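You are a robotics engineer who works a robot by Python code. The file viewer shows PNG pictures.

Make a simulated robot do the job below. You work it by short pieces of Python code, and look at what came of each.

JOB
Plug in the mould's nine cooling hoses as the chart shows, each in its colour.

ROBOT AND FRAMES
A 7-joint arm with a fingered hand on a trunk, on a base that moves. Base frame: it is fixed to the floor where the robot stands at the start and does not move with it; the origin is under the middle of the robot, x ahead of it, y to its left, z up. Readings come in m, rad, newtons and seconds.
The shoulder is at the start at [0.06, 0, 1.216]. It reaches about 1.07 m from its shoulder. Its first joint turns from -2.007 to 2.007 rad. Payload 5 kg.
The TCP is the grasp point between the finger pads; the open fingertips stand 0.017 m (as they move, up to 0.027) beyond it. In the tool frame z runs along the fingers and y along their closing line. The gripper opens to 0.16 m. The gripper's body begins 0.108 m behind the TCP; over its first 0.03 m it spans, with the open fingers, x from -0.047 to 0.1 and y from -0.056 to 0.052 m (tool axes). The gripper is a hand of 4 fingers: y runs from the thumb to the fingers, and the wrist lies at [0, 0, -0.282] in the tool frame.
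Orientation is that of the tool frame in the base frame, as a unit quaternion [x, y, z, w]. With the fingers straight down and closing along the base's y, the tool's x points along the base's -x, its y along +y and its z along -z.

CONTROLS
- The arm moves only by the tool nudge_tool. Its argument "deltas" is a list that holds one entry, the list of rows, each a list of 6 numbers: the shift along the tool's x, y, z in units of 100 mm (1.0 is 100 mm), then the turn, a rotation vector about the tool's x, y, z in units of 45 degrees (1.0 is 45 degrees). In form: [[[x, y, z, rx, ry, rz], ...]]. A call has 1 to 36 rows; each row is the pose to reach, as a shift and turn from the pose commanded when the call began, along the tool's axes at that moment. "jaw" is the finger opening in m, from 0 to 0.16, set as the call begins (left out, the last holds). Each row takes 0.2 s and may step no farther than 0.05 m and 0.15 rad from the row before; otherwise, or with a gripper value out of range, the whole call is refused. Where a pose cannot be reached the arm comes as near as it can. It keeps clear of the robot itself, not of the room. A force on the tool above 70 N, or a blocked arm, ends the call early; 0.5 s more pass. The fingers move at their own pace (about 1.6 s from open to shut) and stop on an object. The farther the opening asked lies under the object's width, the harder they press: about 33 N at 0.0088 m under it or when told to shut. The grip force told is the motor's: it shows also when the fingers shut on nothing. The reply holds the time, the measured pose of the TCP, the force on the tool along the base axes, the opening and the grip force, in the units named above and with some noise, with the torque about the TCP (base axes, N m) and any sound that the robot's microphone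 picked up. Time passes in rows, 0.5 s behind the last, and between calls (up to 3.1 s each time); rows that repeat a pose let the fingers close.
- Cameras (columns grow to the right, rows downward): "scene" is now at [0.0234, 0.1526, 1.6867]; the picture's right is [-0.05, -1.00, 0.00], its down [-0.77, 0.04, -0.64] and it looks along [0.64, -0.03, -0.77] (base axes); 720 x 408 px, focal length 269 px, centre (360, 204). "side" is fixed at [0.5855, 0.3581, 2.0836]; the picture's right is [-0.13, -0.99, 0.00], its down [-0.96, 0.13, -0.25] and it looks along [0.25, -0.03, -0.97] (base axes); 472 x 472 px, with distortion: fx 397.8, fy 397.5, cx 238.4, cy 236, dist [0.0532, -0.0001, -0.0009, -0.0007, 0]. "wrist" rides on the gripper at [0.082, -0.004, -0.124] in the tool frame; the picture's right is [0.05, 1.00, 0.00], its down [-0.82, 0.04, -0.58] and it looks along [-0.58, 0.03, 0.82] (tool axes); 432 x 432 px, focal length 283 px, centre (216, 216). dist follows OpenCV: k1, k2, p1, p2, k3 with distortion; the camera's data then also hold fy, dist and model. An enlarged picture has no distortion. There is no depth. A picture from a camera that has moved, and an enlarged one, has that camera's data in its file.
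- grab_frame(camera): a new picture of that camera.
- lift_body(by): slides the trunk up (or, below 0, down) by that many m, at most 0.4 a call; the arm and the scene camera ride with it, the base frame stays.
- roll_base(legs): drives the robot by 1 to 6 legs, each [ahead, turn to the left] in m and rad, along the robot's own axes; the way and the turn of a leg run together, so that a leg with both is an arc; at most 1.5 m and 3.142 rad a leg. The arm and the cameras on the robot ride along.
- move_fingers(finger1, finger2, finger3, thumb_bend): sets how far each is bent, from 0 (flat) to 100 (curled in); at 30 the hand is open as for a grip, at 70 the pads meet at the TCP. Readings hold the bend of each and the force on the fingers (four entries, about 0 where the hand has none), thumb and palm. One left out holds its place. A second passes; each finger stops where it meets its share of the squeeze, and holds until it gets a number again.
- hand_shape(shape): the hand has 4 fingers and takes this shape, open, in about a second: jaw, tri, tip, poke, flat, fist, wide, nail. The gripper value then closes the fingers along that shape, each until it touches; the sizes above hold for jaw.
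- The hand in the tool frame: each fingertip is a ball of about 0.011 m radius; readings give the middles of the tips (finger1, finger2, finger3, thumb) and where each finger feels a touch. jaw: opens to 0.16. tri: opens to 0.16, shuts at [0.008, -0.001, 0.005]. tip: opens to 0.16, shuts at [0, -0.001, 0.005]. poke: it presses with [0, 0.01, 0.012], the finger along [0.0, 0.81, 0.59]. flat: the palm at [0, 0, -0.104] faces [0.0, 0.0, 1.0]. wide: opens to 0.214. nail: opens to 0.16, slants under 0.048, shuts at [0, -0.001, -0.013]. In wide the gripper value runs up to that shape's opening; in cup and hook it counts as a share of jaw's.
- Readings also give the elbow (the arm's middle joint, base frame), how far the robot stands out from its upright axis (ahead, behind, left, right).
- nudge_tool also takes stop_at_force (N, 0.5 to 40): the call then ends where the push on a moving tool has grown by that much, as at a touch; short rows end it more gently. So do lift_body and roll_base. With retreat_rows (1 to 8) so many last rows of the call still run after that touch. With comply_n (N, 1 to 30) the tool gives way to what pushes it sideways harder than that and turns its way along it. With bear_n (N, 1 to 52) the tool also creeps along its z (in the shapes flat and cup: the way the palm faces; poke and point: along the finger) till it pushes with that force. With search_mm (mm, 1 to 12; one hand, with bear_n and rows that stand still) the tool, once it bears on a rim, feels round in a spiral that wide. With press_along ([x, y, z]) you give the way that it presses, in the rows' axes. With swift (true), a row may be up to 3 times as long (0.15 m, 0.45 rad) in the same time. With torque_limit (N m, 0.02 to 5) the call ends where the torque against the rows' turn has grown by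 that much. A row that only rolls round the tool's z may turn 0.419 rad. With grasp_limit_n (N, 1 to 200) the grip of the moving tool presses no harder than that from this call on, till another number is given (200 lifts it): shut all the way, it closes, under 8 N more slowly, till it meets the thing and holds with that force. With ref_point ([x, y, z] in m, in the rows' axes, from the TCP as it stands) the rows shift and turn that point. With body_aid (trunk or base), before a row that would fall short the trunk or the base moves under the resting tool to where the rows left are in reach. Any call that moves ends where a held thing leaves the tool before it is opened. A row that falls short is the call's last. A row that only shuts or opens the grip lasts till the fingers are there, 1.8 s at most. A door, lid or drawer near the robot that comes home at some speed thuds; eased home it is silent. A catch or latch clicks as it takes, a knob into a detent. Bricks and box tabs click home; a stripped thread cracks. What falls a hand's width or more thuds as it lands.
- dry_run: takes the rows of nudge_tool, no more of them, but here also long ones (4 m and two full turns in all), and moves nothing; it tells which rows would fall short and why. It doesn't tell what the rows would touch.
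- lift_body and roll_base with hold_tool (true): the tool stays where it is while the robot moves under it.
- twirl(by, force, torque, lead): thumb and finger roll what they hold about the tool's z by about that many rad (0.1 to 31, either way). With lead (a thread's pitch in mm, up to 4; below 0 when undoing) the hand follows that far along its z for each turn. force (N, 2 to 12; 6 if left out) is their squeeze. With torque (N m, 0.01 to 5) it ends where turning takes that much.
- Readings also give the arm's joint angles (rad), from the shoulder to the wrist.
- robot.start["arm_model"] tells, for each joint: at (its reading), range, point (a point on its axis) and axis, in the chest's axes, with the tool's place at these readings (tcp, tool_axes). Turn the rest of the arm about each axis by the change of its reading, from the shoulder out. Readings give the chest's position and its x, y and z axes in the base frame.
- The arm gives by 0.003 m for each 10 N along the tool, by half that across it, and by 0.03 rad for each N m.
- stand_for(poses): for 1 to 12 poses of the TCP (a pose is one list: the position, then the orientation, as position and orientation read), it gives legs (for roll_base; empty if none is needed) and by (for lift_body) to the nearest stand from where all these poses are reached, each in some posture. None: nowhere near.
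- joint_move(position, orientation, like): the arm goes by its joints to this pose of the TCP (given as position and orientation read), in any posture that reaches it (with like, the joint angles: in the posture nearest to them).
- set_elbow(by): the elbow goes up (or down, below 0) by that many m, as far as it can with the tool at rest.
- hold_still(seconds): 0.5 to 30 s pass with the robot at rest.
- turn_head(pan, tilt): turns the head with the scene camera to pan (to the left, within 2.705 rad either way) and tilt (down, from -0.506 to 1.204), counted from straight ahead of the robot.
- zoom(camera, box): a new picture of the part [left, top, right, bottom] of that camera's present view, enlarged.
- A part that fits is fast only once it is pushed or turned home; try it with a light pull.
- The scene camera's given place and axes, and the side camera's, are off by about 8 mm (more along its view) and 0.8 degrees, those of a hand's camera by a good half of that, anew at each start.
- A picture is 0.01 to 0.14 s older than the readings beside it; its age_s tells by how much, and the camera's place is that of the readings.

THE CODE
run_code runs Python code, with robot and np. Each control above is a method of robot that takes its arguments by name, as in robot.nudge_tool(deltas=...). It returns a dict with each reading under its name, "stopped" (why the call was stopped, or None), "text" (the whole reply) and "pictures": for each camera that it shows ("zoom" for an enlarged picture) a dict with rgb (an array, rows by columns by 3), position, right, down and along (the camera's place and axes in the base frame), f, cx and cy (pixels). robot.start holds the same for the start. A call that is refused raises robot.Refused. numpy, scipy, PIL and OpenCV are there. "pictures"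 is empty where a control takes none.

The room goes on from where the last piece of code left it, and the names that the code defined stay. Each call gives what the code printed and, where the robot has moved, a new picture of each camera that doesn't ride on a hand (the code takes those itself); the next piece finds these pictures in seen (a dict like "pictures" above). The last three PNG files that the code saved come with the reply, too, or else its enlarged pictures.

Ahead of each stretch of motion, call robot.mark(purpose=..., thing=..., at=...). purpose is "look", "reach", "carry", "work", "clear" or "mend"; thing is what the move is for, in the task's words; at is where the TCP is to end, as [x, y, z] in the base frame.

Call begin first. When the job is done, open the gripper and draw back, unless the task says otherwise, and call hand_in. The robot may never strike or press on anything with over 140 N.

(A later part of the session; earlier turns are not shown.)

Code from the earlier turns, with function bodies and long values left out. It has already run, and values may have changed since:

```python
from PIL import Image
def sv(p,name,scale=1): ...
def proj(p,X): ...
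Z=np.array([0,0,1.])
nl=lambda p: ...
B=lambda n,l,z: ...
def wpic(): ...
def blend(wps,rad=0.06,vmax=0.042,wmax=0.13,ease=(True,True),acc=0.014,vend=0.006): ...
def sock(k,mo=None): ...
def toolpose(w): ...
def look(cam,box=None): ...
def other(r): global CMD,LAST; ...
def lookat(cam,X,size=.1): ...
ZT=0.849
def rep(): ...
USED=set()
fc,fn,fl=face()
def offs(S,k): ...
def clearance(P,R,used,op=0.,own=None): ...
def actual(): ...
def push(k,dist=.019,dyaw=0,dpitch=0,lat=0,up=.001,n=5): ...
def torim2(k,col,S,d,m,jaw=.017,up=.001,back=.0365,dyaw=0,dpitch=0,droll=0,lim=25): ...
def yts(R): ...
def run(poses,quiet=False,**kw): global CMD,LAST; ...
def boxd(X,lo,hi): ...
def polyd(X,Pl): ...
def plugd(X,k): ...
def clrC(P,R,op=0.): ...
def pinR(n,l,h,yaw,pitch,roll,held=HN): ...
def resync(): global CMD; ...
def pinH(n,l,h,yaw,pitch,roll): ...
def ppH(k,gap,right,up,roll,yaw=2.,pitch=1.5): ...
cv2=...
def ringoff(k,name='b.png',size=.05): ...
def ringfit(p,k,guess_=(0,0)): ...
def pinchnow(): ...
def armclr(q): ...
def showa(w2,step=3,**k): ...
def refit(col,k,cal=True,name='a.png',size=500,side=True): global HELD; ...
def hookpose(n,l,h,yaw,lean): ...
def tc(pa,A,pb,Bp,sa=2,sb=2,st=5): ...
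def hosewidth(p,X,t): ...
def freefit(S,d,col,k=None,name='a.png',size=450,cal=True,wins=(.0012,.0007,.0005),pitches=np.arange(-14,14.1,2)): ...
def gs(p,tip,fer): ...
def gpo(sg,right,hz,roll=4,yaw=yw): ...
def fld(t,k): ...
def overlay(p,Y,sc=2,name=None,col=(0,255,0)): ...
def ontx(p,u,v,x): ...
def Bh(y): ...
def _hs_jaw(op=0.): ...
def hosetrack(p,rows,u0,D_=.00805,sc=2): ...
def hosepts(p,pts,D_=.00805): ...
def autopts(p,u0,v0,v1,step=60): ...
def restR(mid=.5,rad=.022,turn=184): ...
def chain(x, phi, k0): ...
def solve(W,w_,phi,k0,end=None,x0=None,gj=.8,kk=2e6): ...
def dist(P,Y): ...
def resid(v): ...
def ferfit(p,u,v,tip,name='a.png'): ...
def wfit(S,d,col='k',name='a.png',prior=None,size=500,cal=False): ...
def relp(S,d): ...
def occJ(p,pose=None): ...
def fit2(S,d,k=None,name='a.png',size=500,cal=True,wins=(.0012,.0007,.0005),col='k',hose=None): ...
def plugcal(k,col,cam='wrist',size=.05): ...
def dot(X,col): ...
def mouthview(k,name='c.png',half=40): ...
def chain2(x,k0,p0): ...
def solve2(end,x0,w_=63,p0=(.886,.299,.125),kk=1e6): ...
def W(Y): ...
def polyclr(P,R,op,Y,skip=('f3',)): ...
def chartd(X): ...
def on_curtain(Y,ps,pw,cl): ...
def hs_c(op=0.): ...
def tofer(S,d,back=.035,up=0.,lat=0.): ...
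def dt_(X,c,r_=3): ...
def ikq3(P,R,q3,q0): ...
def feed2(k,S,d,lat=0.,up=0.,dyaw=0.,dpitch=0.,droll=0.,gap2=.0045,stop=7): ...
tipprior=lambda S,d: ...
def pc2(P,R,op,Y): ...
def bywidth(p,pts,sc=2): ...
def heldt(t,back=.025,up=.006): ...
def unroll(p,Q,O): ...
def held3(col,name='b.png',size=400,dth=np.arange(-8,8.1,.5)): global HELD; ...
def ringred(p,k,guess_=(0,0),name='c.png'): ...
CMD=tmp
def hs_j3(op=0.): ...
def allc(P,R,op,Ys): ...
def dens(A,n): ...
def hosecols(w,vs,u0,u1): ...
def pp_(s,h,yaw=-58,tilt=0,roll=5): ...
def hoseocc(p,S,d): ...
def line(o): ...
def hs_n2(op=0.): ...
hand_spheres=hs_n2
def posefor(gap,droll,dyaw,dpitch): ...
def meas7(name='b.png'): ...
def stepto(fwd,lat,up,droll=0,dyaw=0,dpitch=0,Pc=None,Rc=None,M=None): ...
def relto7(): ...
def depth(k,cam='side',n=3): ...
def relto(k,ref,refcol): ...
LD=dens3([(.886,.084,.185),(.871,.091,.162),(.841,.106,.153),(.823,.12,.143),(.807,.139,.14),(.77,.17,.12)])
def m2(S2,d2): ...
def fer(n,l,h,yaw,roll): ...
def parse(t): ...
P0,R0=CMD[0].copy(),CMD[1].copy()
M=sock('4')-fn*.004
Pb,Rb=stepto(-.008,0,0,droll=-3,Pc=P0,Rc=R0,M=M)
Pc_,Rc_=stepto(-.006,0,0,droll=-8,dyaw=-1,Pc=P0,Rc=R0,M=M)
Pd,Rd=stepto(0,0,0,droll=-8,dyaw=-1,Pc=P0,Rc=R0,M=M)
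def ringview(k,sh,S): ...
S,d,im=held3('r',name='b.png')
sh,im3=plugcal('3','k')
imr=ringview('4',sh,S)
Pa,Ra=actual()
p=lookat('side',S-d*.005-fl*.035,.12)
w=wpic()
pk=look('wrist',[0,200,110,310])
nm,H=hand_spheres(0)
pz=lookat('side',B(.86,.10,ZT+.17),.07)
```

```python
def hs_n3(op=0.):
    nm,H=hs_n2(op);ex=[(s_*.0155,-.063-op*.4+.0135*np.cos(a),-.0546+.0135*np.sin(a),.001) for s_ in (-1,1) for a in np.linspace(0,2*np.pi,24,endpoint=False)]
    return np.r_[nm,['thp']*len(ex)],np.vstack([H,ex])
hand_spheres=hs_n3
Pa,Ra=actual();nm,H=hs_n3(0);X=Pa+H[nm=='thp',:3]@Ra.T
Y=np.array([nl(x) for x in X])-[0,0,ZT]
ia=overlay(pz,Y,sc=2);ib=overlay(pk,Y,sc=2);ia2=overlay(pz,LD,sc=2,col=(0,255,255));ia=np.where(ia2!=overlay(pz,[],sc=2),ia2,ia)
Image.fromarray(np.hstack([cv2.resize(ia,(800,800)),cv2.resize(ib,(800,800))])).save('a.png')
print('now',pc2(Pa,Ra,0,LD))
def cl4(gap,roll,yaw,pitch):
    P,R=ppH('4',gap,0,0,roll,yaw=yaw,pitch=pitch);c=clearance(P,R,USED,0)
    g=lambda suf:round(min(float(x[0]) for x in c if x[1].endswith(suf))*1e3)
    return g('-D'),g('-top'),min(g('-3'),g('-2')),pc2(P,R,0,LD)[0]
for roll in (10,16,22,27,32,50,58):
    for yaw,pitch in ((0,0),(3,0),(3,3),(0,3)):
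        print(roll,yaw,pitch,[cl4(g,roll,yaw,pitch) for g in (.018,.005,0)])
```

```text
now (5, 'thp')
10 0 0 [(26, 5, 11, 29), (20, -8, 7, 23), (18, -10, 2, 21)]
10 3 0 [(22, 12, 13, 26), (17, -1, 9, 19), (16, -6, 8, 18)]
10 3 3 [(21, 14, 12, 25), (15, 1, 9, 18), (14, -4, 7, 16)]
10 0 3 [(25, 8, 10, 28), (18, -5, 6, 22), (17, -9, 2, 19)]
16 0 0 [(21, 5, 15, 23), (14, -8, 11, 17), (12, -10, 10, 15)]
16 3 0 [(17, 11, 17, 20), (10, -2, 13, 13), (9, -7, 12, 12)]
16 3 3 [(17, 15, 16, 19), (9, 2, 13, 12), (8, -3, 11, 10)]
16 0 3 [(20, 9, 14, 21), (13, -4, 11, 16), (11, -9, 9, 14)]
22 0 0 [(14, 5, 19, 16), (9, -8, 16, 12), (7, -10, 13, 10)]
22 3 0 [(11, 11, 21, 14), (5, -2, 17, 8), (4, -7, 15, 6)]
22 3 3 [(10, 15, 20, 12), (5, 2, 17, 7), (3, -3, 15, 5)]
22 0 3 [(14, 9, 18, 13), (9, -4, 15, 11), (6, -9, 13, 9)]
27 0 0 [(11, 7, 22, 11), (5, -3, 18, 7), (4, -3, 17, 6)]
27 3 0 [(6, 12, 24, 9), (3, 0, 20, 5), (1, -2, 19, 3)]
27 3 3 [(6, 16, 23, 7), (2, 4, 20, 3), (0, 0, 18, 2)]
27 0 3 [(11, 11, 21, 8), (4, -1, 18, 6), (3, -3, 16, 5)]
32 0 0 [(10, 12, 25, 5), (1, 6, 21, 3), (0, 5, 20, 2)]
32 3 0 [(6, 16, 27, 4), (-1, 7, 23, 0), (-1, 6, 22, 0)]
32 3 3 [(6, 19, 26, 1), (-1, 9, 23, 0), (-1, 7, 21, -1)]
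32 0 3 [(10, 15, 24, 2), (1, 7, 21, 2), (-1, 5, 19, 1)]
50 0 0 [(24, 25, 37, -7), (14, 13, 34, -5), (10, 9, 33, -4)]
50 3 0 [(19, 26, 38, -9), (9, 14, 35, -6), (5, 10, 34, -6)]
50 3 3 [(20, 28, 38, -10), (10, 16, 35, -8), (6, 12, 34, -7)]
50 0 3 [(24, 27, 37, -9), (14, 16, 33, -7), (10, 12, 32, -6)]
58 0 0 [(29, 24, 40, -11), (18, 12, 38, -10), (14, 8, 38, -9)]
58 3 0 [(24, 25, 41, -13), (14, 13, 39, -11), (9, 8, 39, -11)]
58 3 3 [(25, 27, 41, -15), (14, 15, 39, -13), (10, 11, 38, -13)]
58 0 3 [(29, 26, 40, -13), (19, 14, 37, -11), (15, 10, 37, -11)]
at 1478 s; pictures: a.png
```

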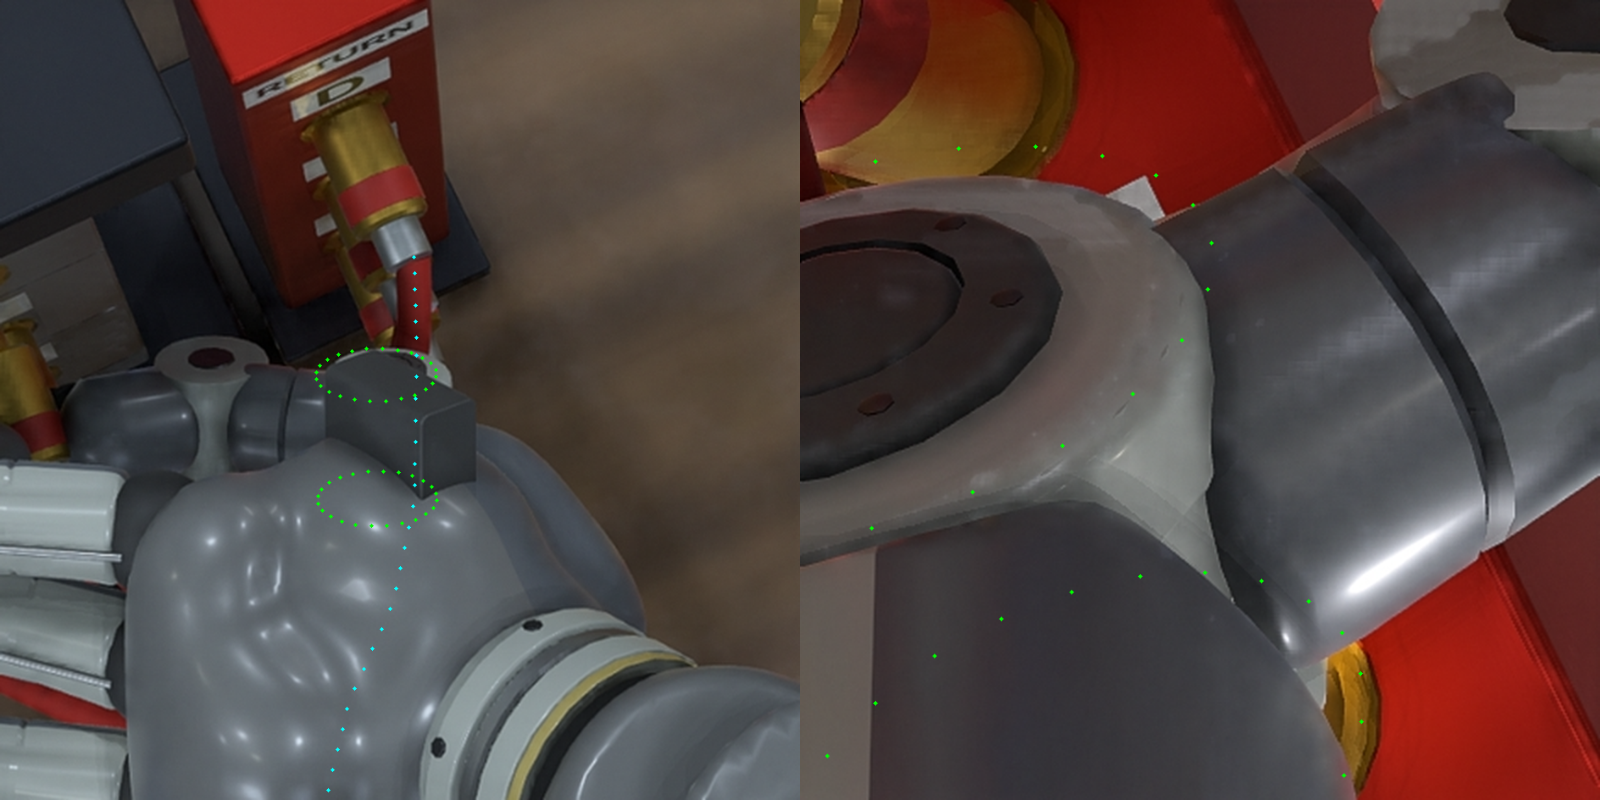

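```python
P0,R0=CMD[0].copy(),CMD[1].copy();M=sock('4')-fn*.004
P1,R1=stepto(-.003,0,0,droll=-8,dyaw=1.5,dpitch=.5,Pc=P0,Rc=R0,M=M)
P2_,R2_=stepto(-.001,-.0003,0,droll=-16,dyaw=3.2,dpitch=1.3,Pc=P0,Rc=R0,M=M)
r=run(blend([(P0,R0),(P1,R1),(P2_,R2_)],wmax=.08,vmax=.02));rep()
S,d,im=held3('r',name='b.png')
print('tip',offs(S+d*.014,'4'))
sh,im3=plugcal('3','k')
imr=ringview('4',sh,S)
Pa,Ra=actual();p=lookat('side',S-d*.005+fl*.02,.24)
print(yts(Ra),[(round(float(x[0])*1e3,1),str(x[1])) for x in clearance(Pa,Ra,USED,0)[:4]])
Image.fromarray(np.hstack([imr,cv2.resize(p['rgb'],(864,864))])).save('a.png')
```

```text
t 1479.6 nl [0.8897 0.1803 1.0325] err [ 1.2568 -0.6863 -0.7623] F [-0.3 -0.9 -0.8] T [0.02 0.04 0.02] gap 0.1277 grip 28.2 q [-0.9   1.   -1.22  2.05 -0.69 -1.23  0.48]  
 pinch z 1.0404 ff [0.1, 27.9, 0.1, 0.0, 28.0, 0.0] touch [None, [-0.0018, 0.0057, -0.0035], None, [-0.0019, -0.0116, -0.0049]] tips [[29.4, 119.5, -9.6], [0.5, 13.0, -11.1], [-30.4, 122.2, -12.7], [0.1, -19.7, -13.5]]
plug [0.9051 0.1785 1.0349] (2.7, 1.8) (27.0, 0.0, -0.1, 0.0, 'alt', 18.4) (27.5, 0.0, 0.1, -0.0) | back 23.8 up 5.5, y -2.4, tilt 41.9 yaw -1.8
tip [-4.  -0.   1.4]
wrist 3 [-0.5  1. ] [-24.9  -0.3   1. ] (0.9, -0.8)
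(np.float64(2.7), np.float64(43.8), np.float64(13.5)) [(13.2, 'f3-top'), (16.8, 'th-D'), (17.7, 'f2-3'), (25.4, 'f3-face')]
at 1480 s; pictures: scene, side, b.png, a.png
```

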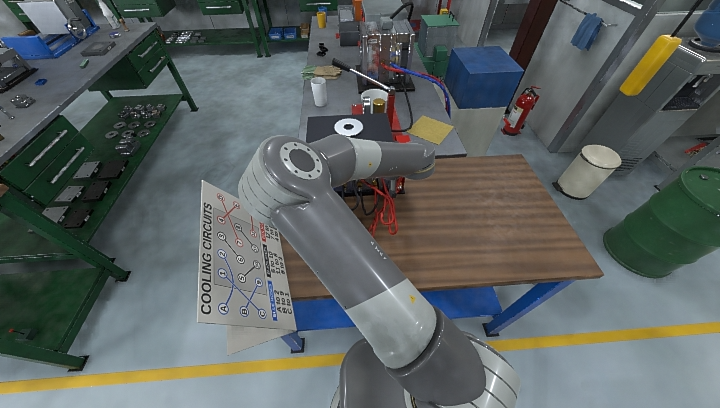

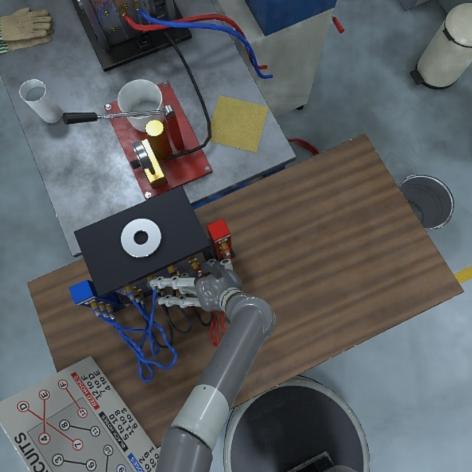

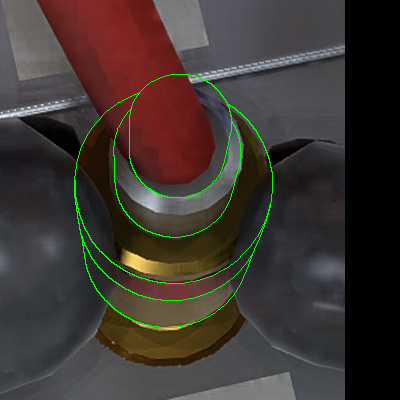

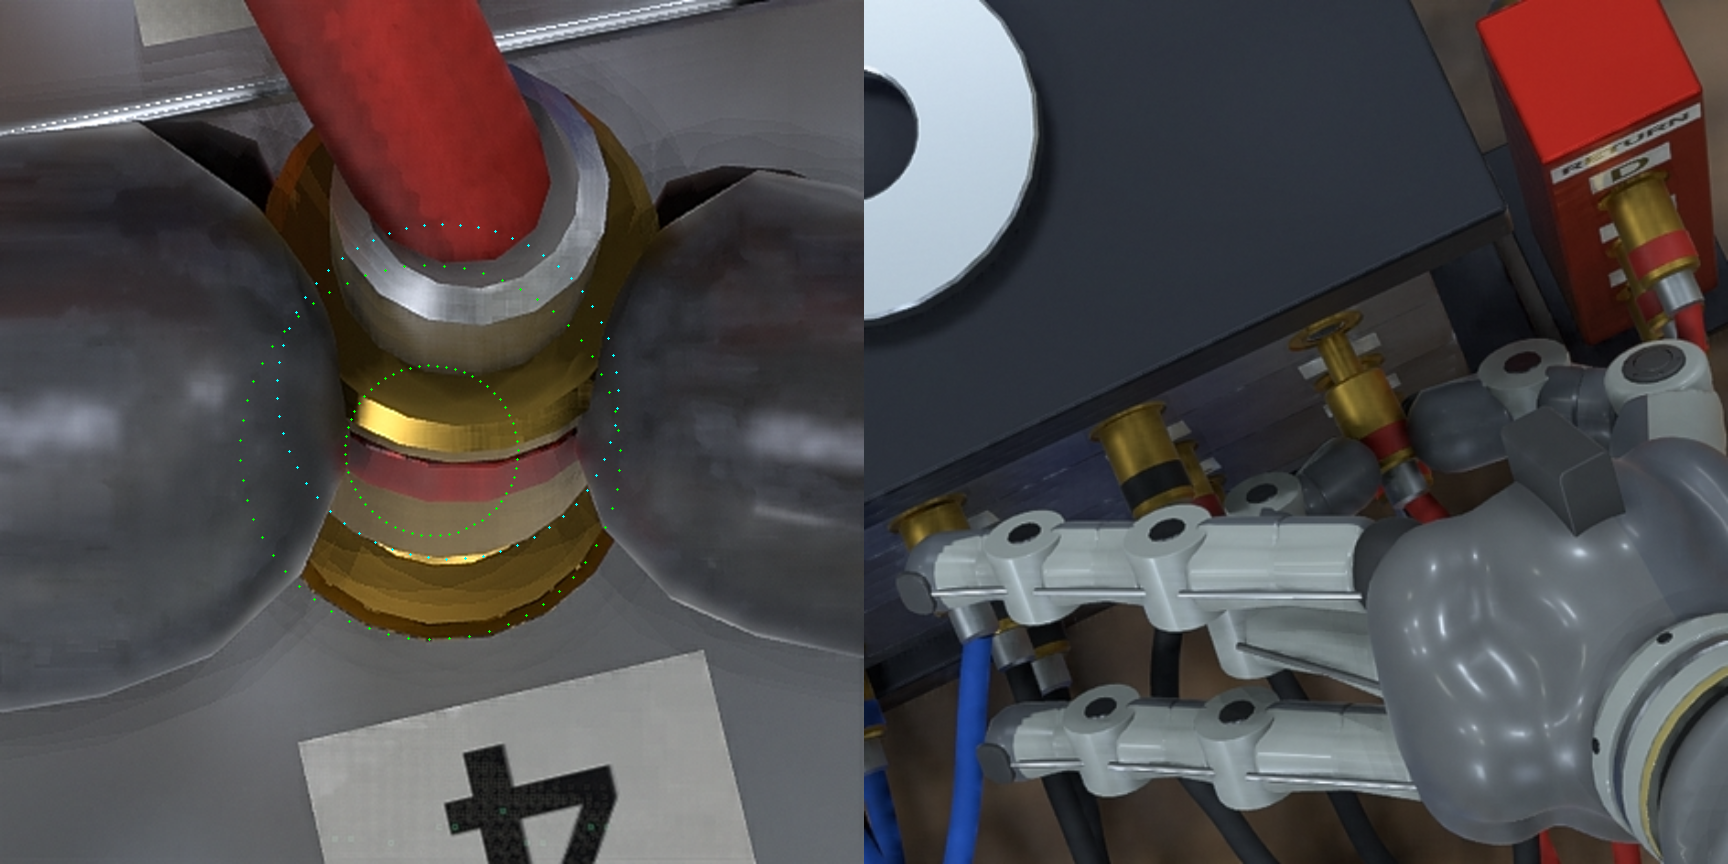

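```python
robot.mark(purpose='work',thing='red hose 4-E: push the plug into port 4',at=ppH('4',0,0,0,16,yaw=3,pitch=3)[0].tolist())
r=feed2('4',S,d,lat=.0002,up=.001,dpitch=.8,gap2=.0045,stop=7);rep()
S,d,im=held3('r',name='b.png')
print('shoulder',offs(S,'4'))
Pa,Ra=actual();p=lookat('side',S-d*.005+fl*.04,.24)
print(yts(Ra),[(round(float(x[0])*1e3,1),str(x[1])) for x in clearance(Pa,Ra,USED,0)[:4]])
Image.fromarray(np.hstack([ringview('4',sh,S),cv2.resize(p['rgb'],(864,864))])).save('a.png')
```

```text
t 1481.5 nl [0.8993 0.1806 1.0311] err [0. 0. 0.] F [ 2.  -0.2  1.2] T [-0.05  0.02  0.04] gap 0.1276 grip 27.7 q [-0.88  1.01 -1.21  2.02 -0.68 -1.22  0.47] STOP stopped in row 6: the force on the tool changed by as much as was asked; the commanded pose now lies on the row's line, as far along as the tool got 
  >> ["stopped in row 6: the force on the tool changed by as much as was asked; the commanded pose now lies on the row's line, as far along as the tool got"]
 pinch z 1.0401 ff [0.0, 27.9, 0.0, 0.1, 26.9, 0.0] touch [None, [-0.0008, 0.0047, -0.0038], None, [-0.0018, -0.012, -0.0052]] tips [[29.4, 119.5, -9.6], [0.5, 13.0, -11.1], [-30.4, 122.2, -12.7], [0.1, -19.7, -13.5]]
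plug [0.9143 0.1787 1.0349] (2.6, 2.6) (26.3, 0.5, -0.1, 0.0, 'alt', 19.6) (26.8, -0.2, 0.1, -0.0) | back 23.8 up 5.5, y -2.4, tilt 41.7 yaw -1.8
shoulder [-8.7 -0.6  0.9]
(np.float64(2.8), np.float64(44.4), np.float64(13.4)) [(4.4, 'f3-top'), (11.0, 'th-D'), (14.8, 'f2d-3'), (17.0, 'f3-face')]
at 1482 s; pictures: scene, side, b.png, a.png
```

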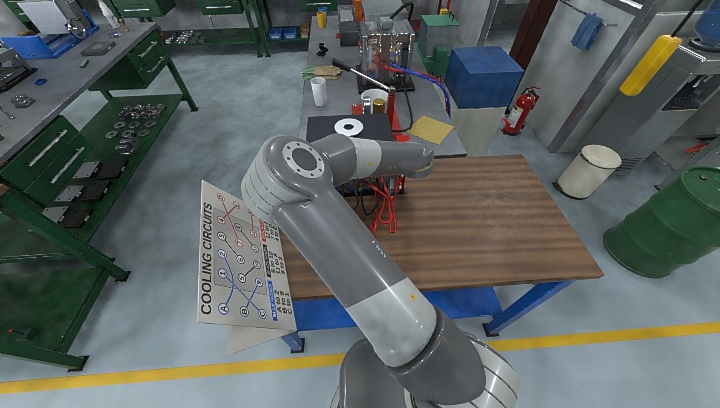

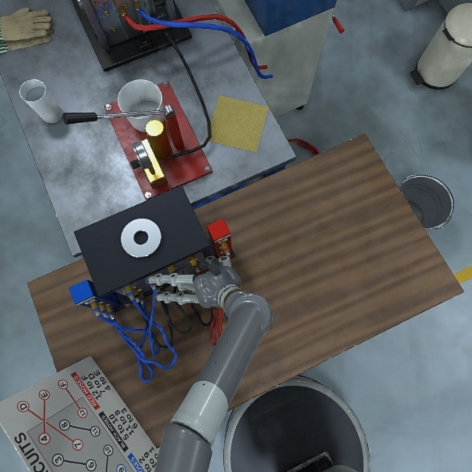

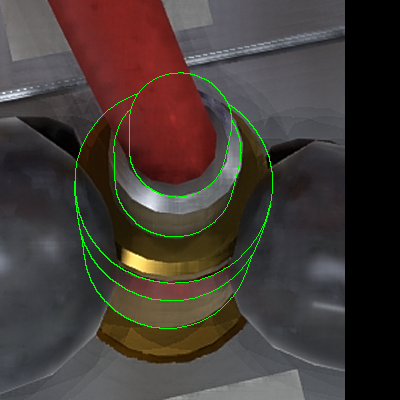

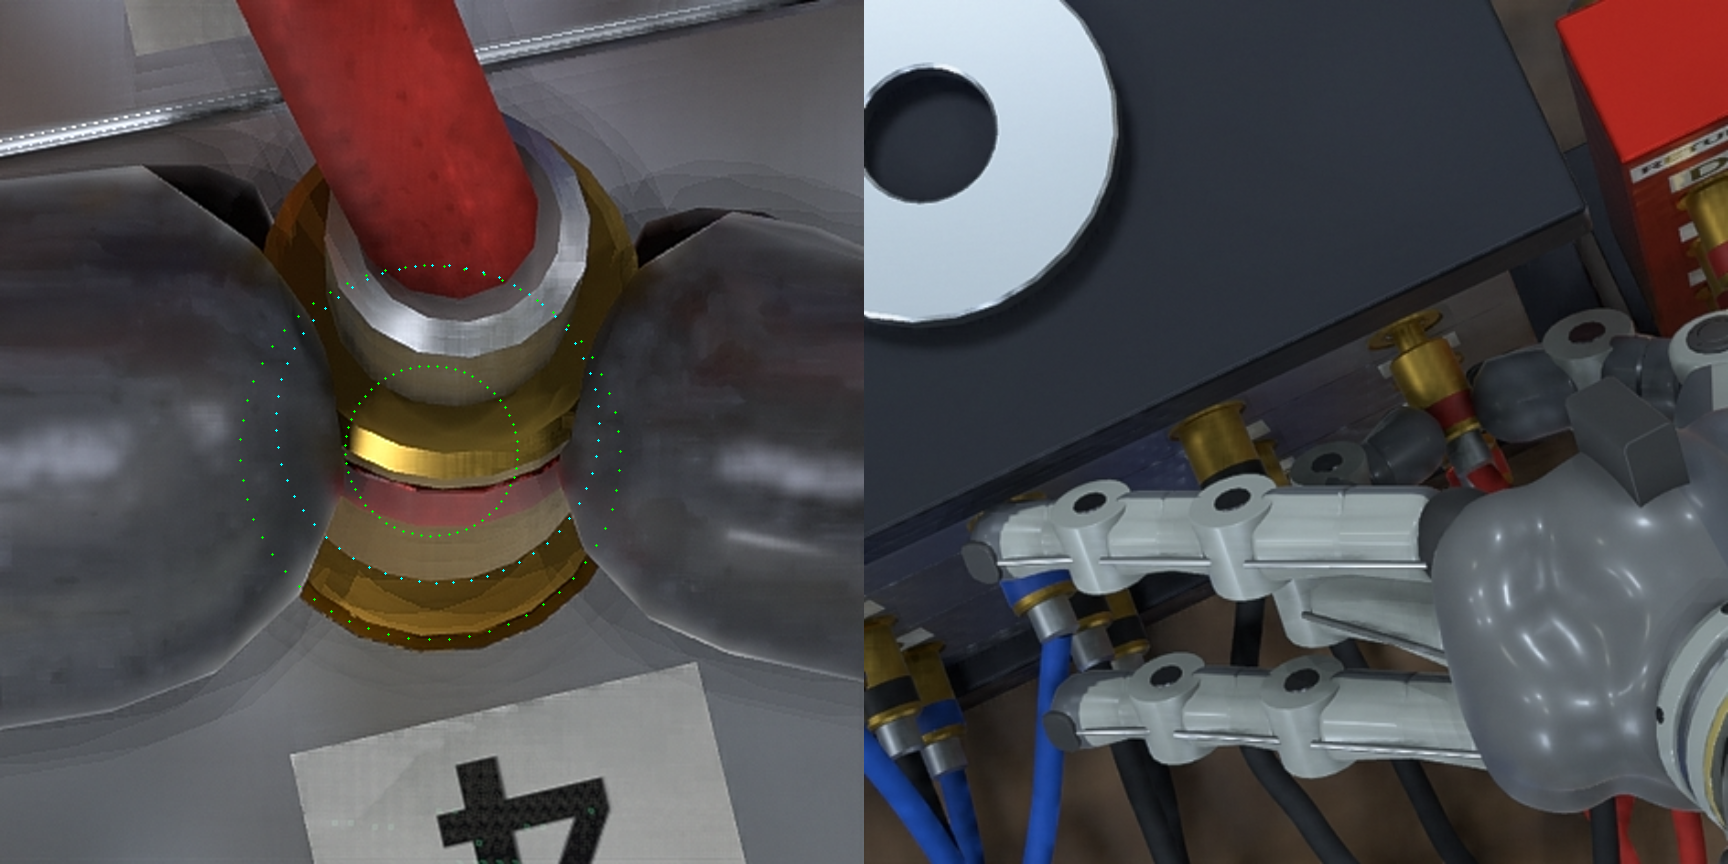

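```python
r=push('4',dist=.019,dyaw=.8,dpitch=4,up=0,lat=0);rep()
print(nl(np.array(r['force'])).round(1),nl(np.array(r['wrist_torque'])).round(2))
Pa,Ra=actual();p=lookat('side',sock('4')-fn*.02+fl*.0,.1)
print(yts(Ra),[(round(float(x[0])*1e3,1),str(x[1])) for x in clearance(Pa,Ra,USED,0)[:4]])
print(depth('4'))
Image.fromarray(np.hstack([cv2.resize(lookat('wrist',sock('4')-fn*.015,.06)['rgb'],(800,800)),cv2.resize(p['rgb'],(800,800))])).save('a.png')
```

```text
t 1483.0 nl [0.9097 0.1819 1.0343] err [-8.7718  1.251   2.7536] F [-17.2  -0.1   0. ] T [-0.01  0.01 -0.04] gap 0.1277 grip 28.4 q [-0.86  1.02 -1.18  2.02 -0.58 -1.23  0.38]  
  ff [0.0, 28.7, 0.5, 0.1, 27.6, 0.0] f3 gap 10.0 heard None
 pinch z 1.0418 ff [0.0, 28.7, 0.5, 0.1, 27.6, 0.0] touch [None, [0.0014, 0.006, -0.0033], [-0.0368, 0.1229, -0.007], [0.0007, -0.0109, -0.0031]] tips [[29.1, 120.4, -9.8], [0.5, 13.0, -11.1], [-29.7, 124.0, -13.5], [0.1, -19.7, -13.5]]
[-17.2  -0.1   0. ] [-0.01  0.01 -0.04]
(np.float64(4.7), np.float64(48.6), np.float64(13.1)) [(0.9, 'f3-top'), (7.9, 'th-D'), (9.4, 'th-face'), (13.0, 'f2d-3')]
[4.7  4.78]
at 1483 s; pictures: scene, side, a.png
```

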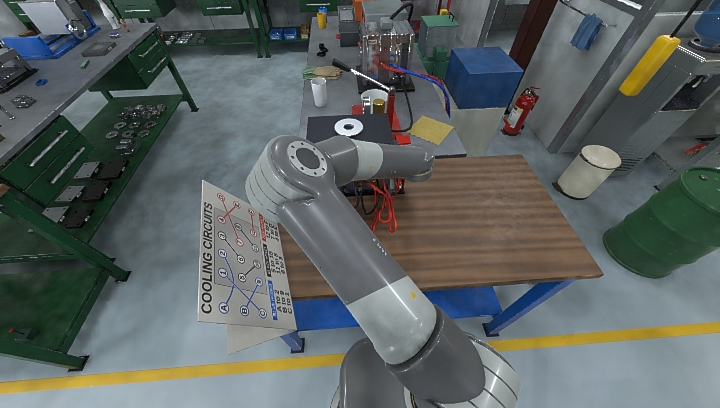

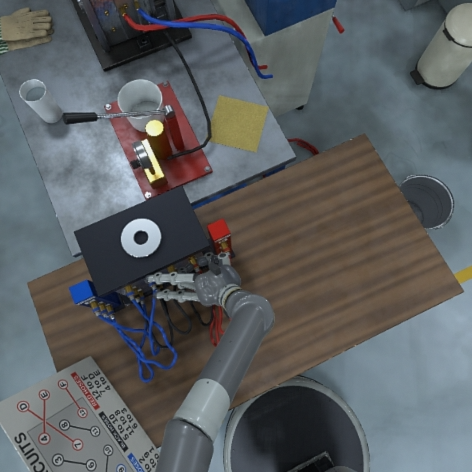

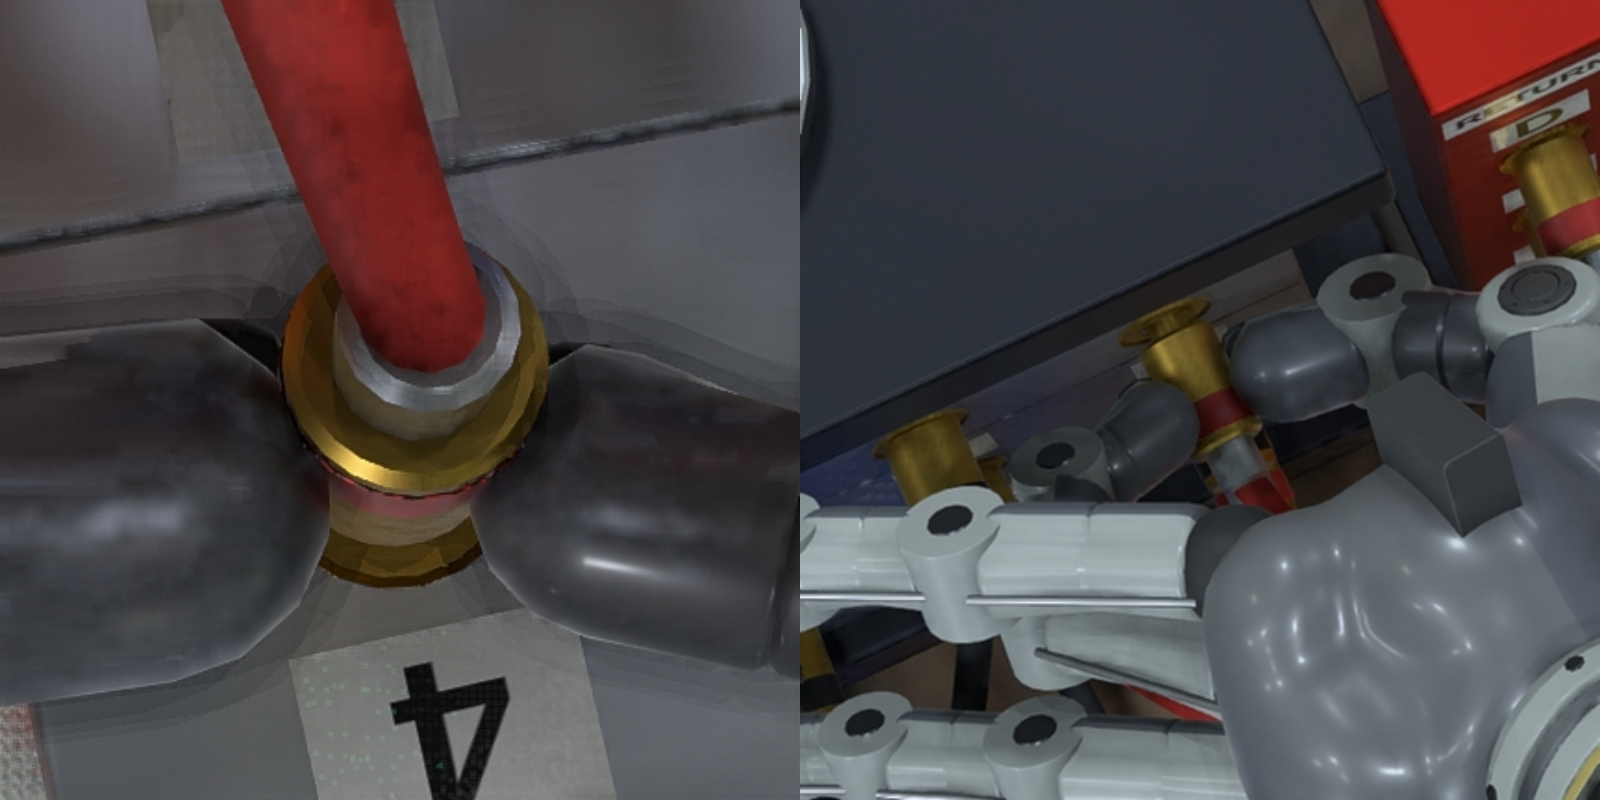

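```python
m,Pa,Ra=pinchnow();S=sock('4')-fn*.0047
print(offs(m,'4'))
P1,R1=torim2('4','r',S,fn,m,jaw=.018,up=.0015,back=.0375,dyaw=-2.5,dpitch=-2.5)
o=relto('4','3','k');print(depth('4'))
p=lookat('side',sock('4')-fn*.02+fl*.0,.1)
Image.fromarray(np.hstack([cv2.resize(lookat('wrist',sock('4')-fn*.03,.06)['rgb'],(800,800)),cv2.resize(p['rgb'],(800,800))])).save('a.png')
```

```text
[-23.   -2.3   7.2]
t 1484.5 nl [0.889  0.1844 1.0292] err [-0.6159  1.2441  1.2225] F [ 0.2 -0.6 -0.5] T [ 0.01  0.01 -0.04] gap 0.0187 grip 0.0 q [-0.92  1.01 -1.21  2.08 -0.61 -1.2   0.42]  
 pinch z 1.0369 ff [0.0, 0.0, 0.0, 0.1, 0.7, 0.0] touch [None, None, None, [-0.0048, -0.0145, -0.0007]] tips [[29.0, 123.9, -14.1], [0.3, 19.9, -12.1], [-29.6, 125.1, -15.6], [0.5, -22.1, -12.5]]
wrist 3 [-0.5  1.5] [-25.2   0.    1.2] (-0.3, -0.6)
f2 [-44.3  21.2   6.9] thumb [-41.5 -19.1  -4.4] mid [-43.    2.3   1.6] F [ 0.2 -0.6 -0.5]
[4.45 4.45]
at 1485 s; pictures: scene, side, a.png
```

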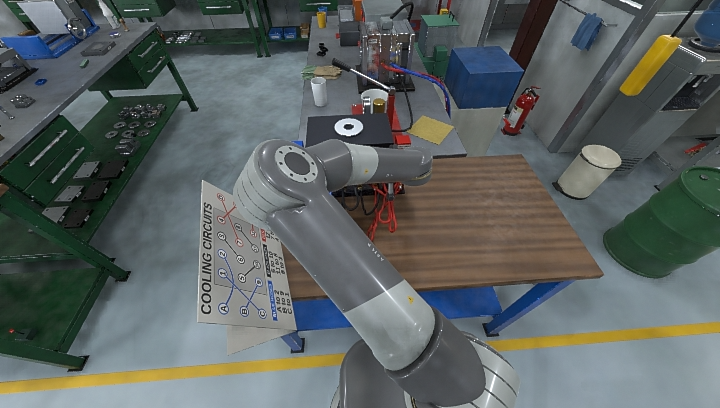

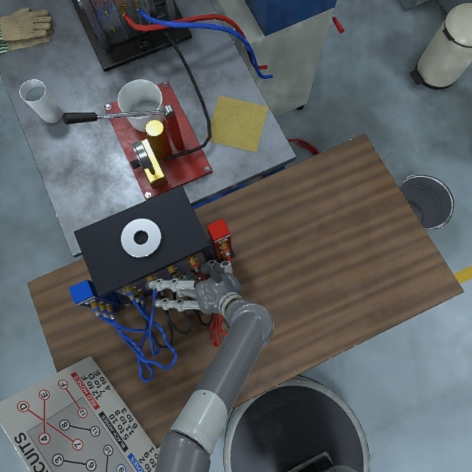

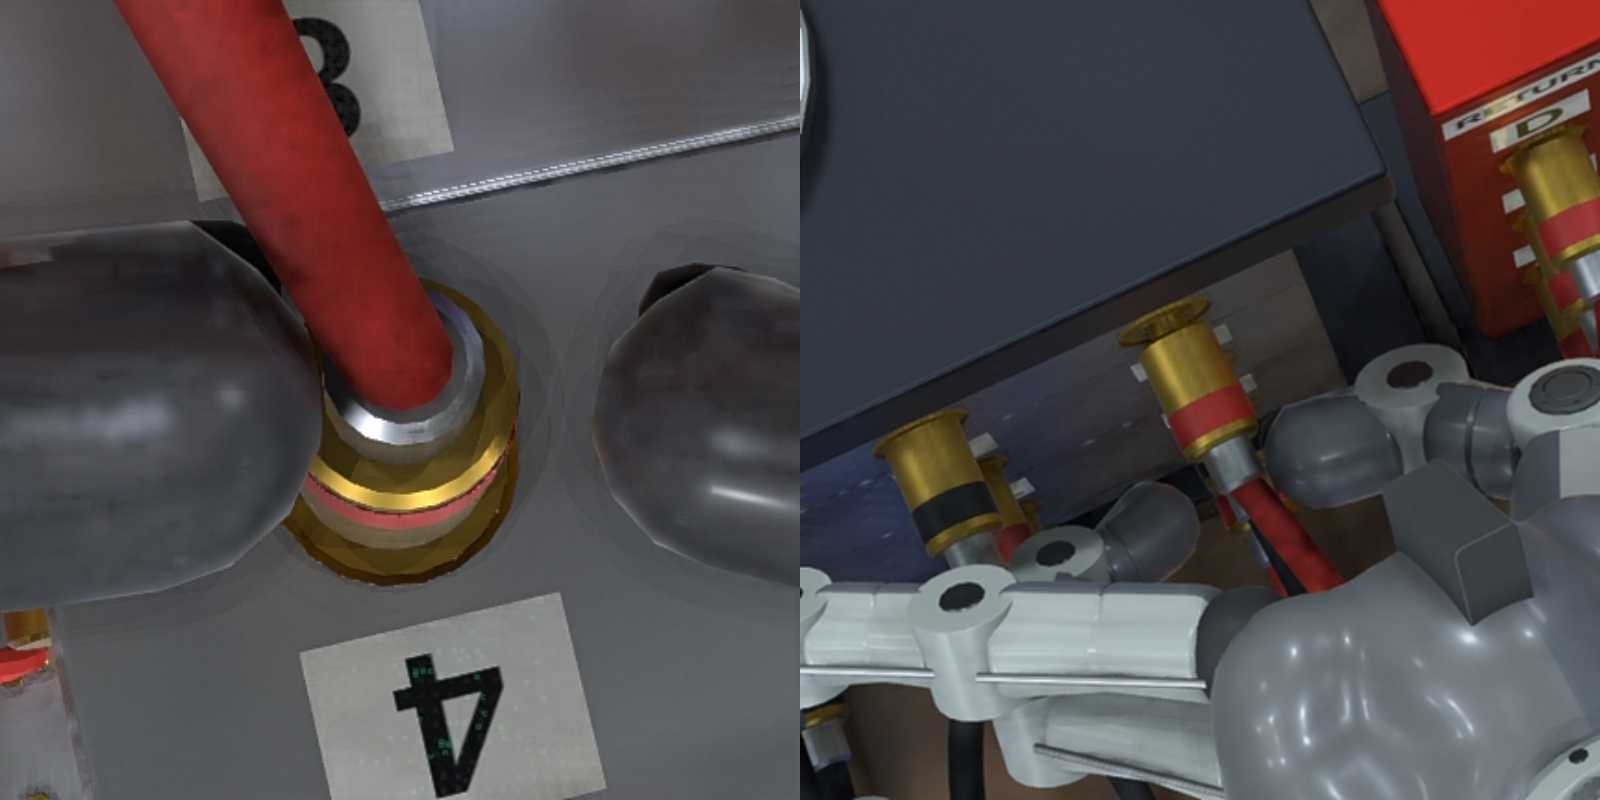

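```python
Pc=CMD[0]-fl*.0024-Z*.0012+fn*.0005
r=run([(Pc,CMD[1])]*3,jaw=.003,grasp_limit_n=28);rep()
r=other(robot.move_fingers(finger1=0,finger3=0));rep()
o=relto('4','3','k');print(depth('4'))
sv(lookat('wrist',sock('4')-fn*.03,.06),'a.png',1.5)
```

```text
t 1485.6 nl [0.8878 0.1817 1.0274] err [-2.2858  0.9812  0.6225] F [-0.2  0.9 -1.1] T [-0.05  0.02 -0.08] gap 0.0082 grip 24.9 q [-0.91  1.01 -1.21  2.08 -0.61 -1.21  0.42]  
 pinch z 1.0352 ff [0.1, 12.3, 0.0, 0.0, 12.6, 0.0] touch [None, [-0.0022, 0.0033, -0.0092], None, [-0.007, -0.0101, -0.0029]] tips [[29.7, 121.6, -11.0], [-0.3, 11.2, -12.9], [-30.0, 121.3, -11.9], [-0.3, -20.0, -14.9]]
 pinch z 1.0353 ff [0.0, 18.4, 0.0, 0.0, 19.5, 0.1] touch [None, [-0.0024, 0.0032, -0.0067], None, [-0.0068, -0.0109, -0.0022]] tips [[30.0, 125.5, -14.8], [-0.1, 11.4, -12.2], [-29.7, 126.0, -17.0], [0.3, -19.9, -14.1]]
wrist 3 [-2.   1.5] [-25.1  -2.1   1.6] (-0.3, -0.1)
f2 [-44.6  11.5   2.9] thumb [-43.9 -18.9  -4.6] mid [-44.3  -2.8  -0.6] F [-1.9 -0.   0.5]
[4.53 4.55]
at 1487 s; pictures: scene, side, a.png
```

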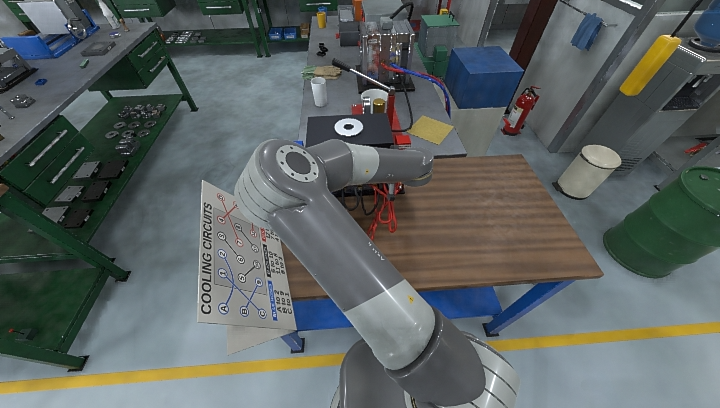

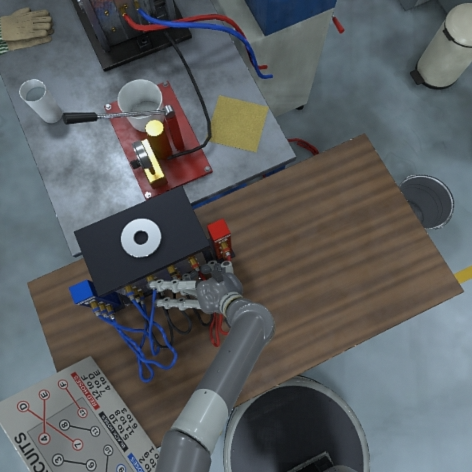

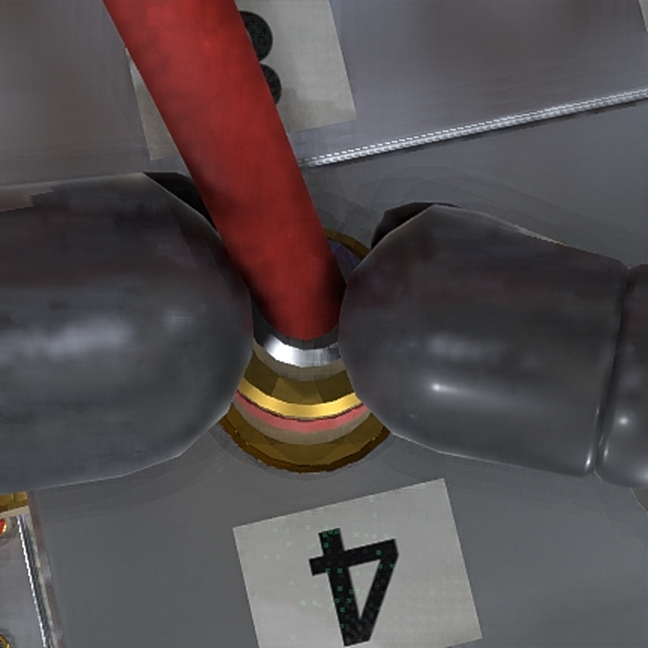

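```python
r=push('4',dist=.021,up=0,lat=0);rep()
print(nl(np.array(r['force'])).round(1),nl(np.array(r['wrist_torque'])).round(2))
Pa,Ra=actual();p=lookat('side',sock('4')-fn*.02+fl*.0,.1)
print(yts(Ra),[(round(float(x[0])*1e3,1),str(x[1])) for x in clearance(Pa,Ra,USED,0)[:4]])
print(depth('4'))
Image.fromarray(np.hstack([cv2.resize(lookat('wrist',sock('4')-fn*.015,.06)['rgb'],(800,800)),cv2.resize(p['rgb'],(800,800))])).save('a.png')
```

```text
t 1488.0 nl [0.8958 0.1825 1.0272] err [-15.2589   1.839    0.4225] F [-33.5   2.    0. ] T [-0.05 -0.21 -0.28] gap 0.1329 grip 34.6 q [-0.89  1.02 -1.19  2.05 -0.62 -1.19  0.43]  {'heard': 'snap'}
  ff [0.1, 46.1, 0.0, 0.0, 23.6, 0.0] f3 gap 15.0 heard snap
 pinch z 1.0356 ff [0.1, 46.1, 0.0, 0.0, 23.6, 0.0] touch [None, [-0.0045, 0.0043, -0.0076], None, [-0.007, -0.0113, -0.0029]] tips [[30.0, 125.5, -14.8], [0.3, 11.3, -15.1], [-29.7, 126.0, -17.0], [-0.4, -20.7, -13.7]]
[-33.5   2.    0. ] [-0.05 -0.21 -0.28]
(np.float64(1.6), np.float64(45.9), np.float64(13.4)) [(5.9, 'f3-top'), (12.6, 'f2d-3'), (13.0, 'th-D'), (17.0, 'f3-face')]
[-0.05 -0.1 ]
at 1488 s; pictures: scene, side, a.png
```

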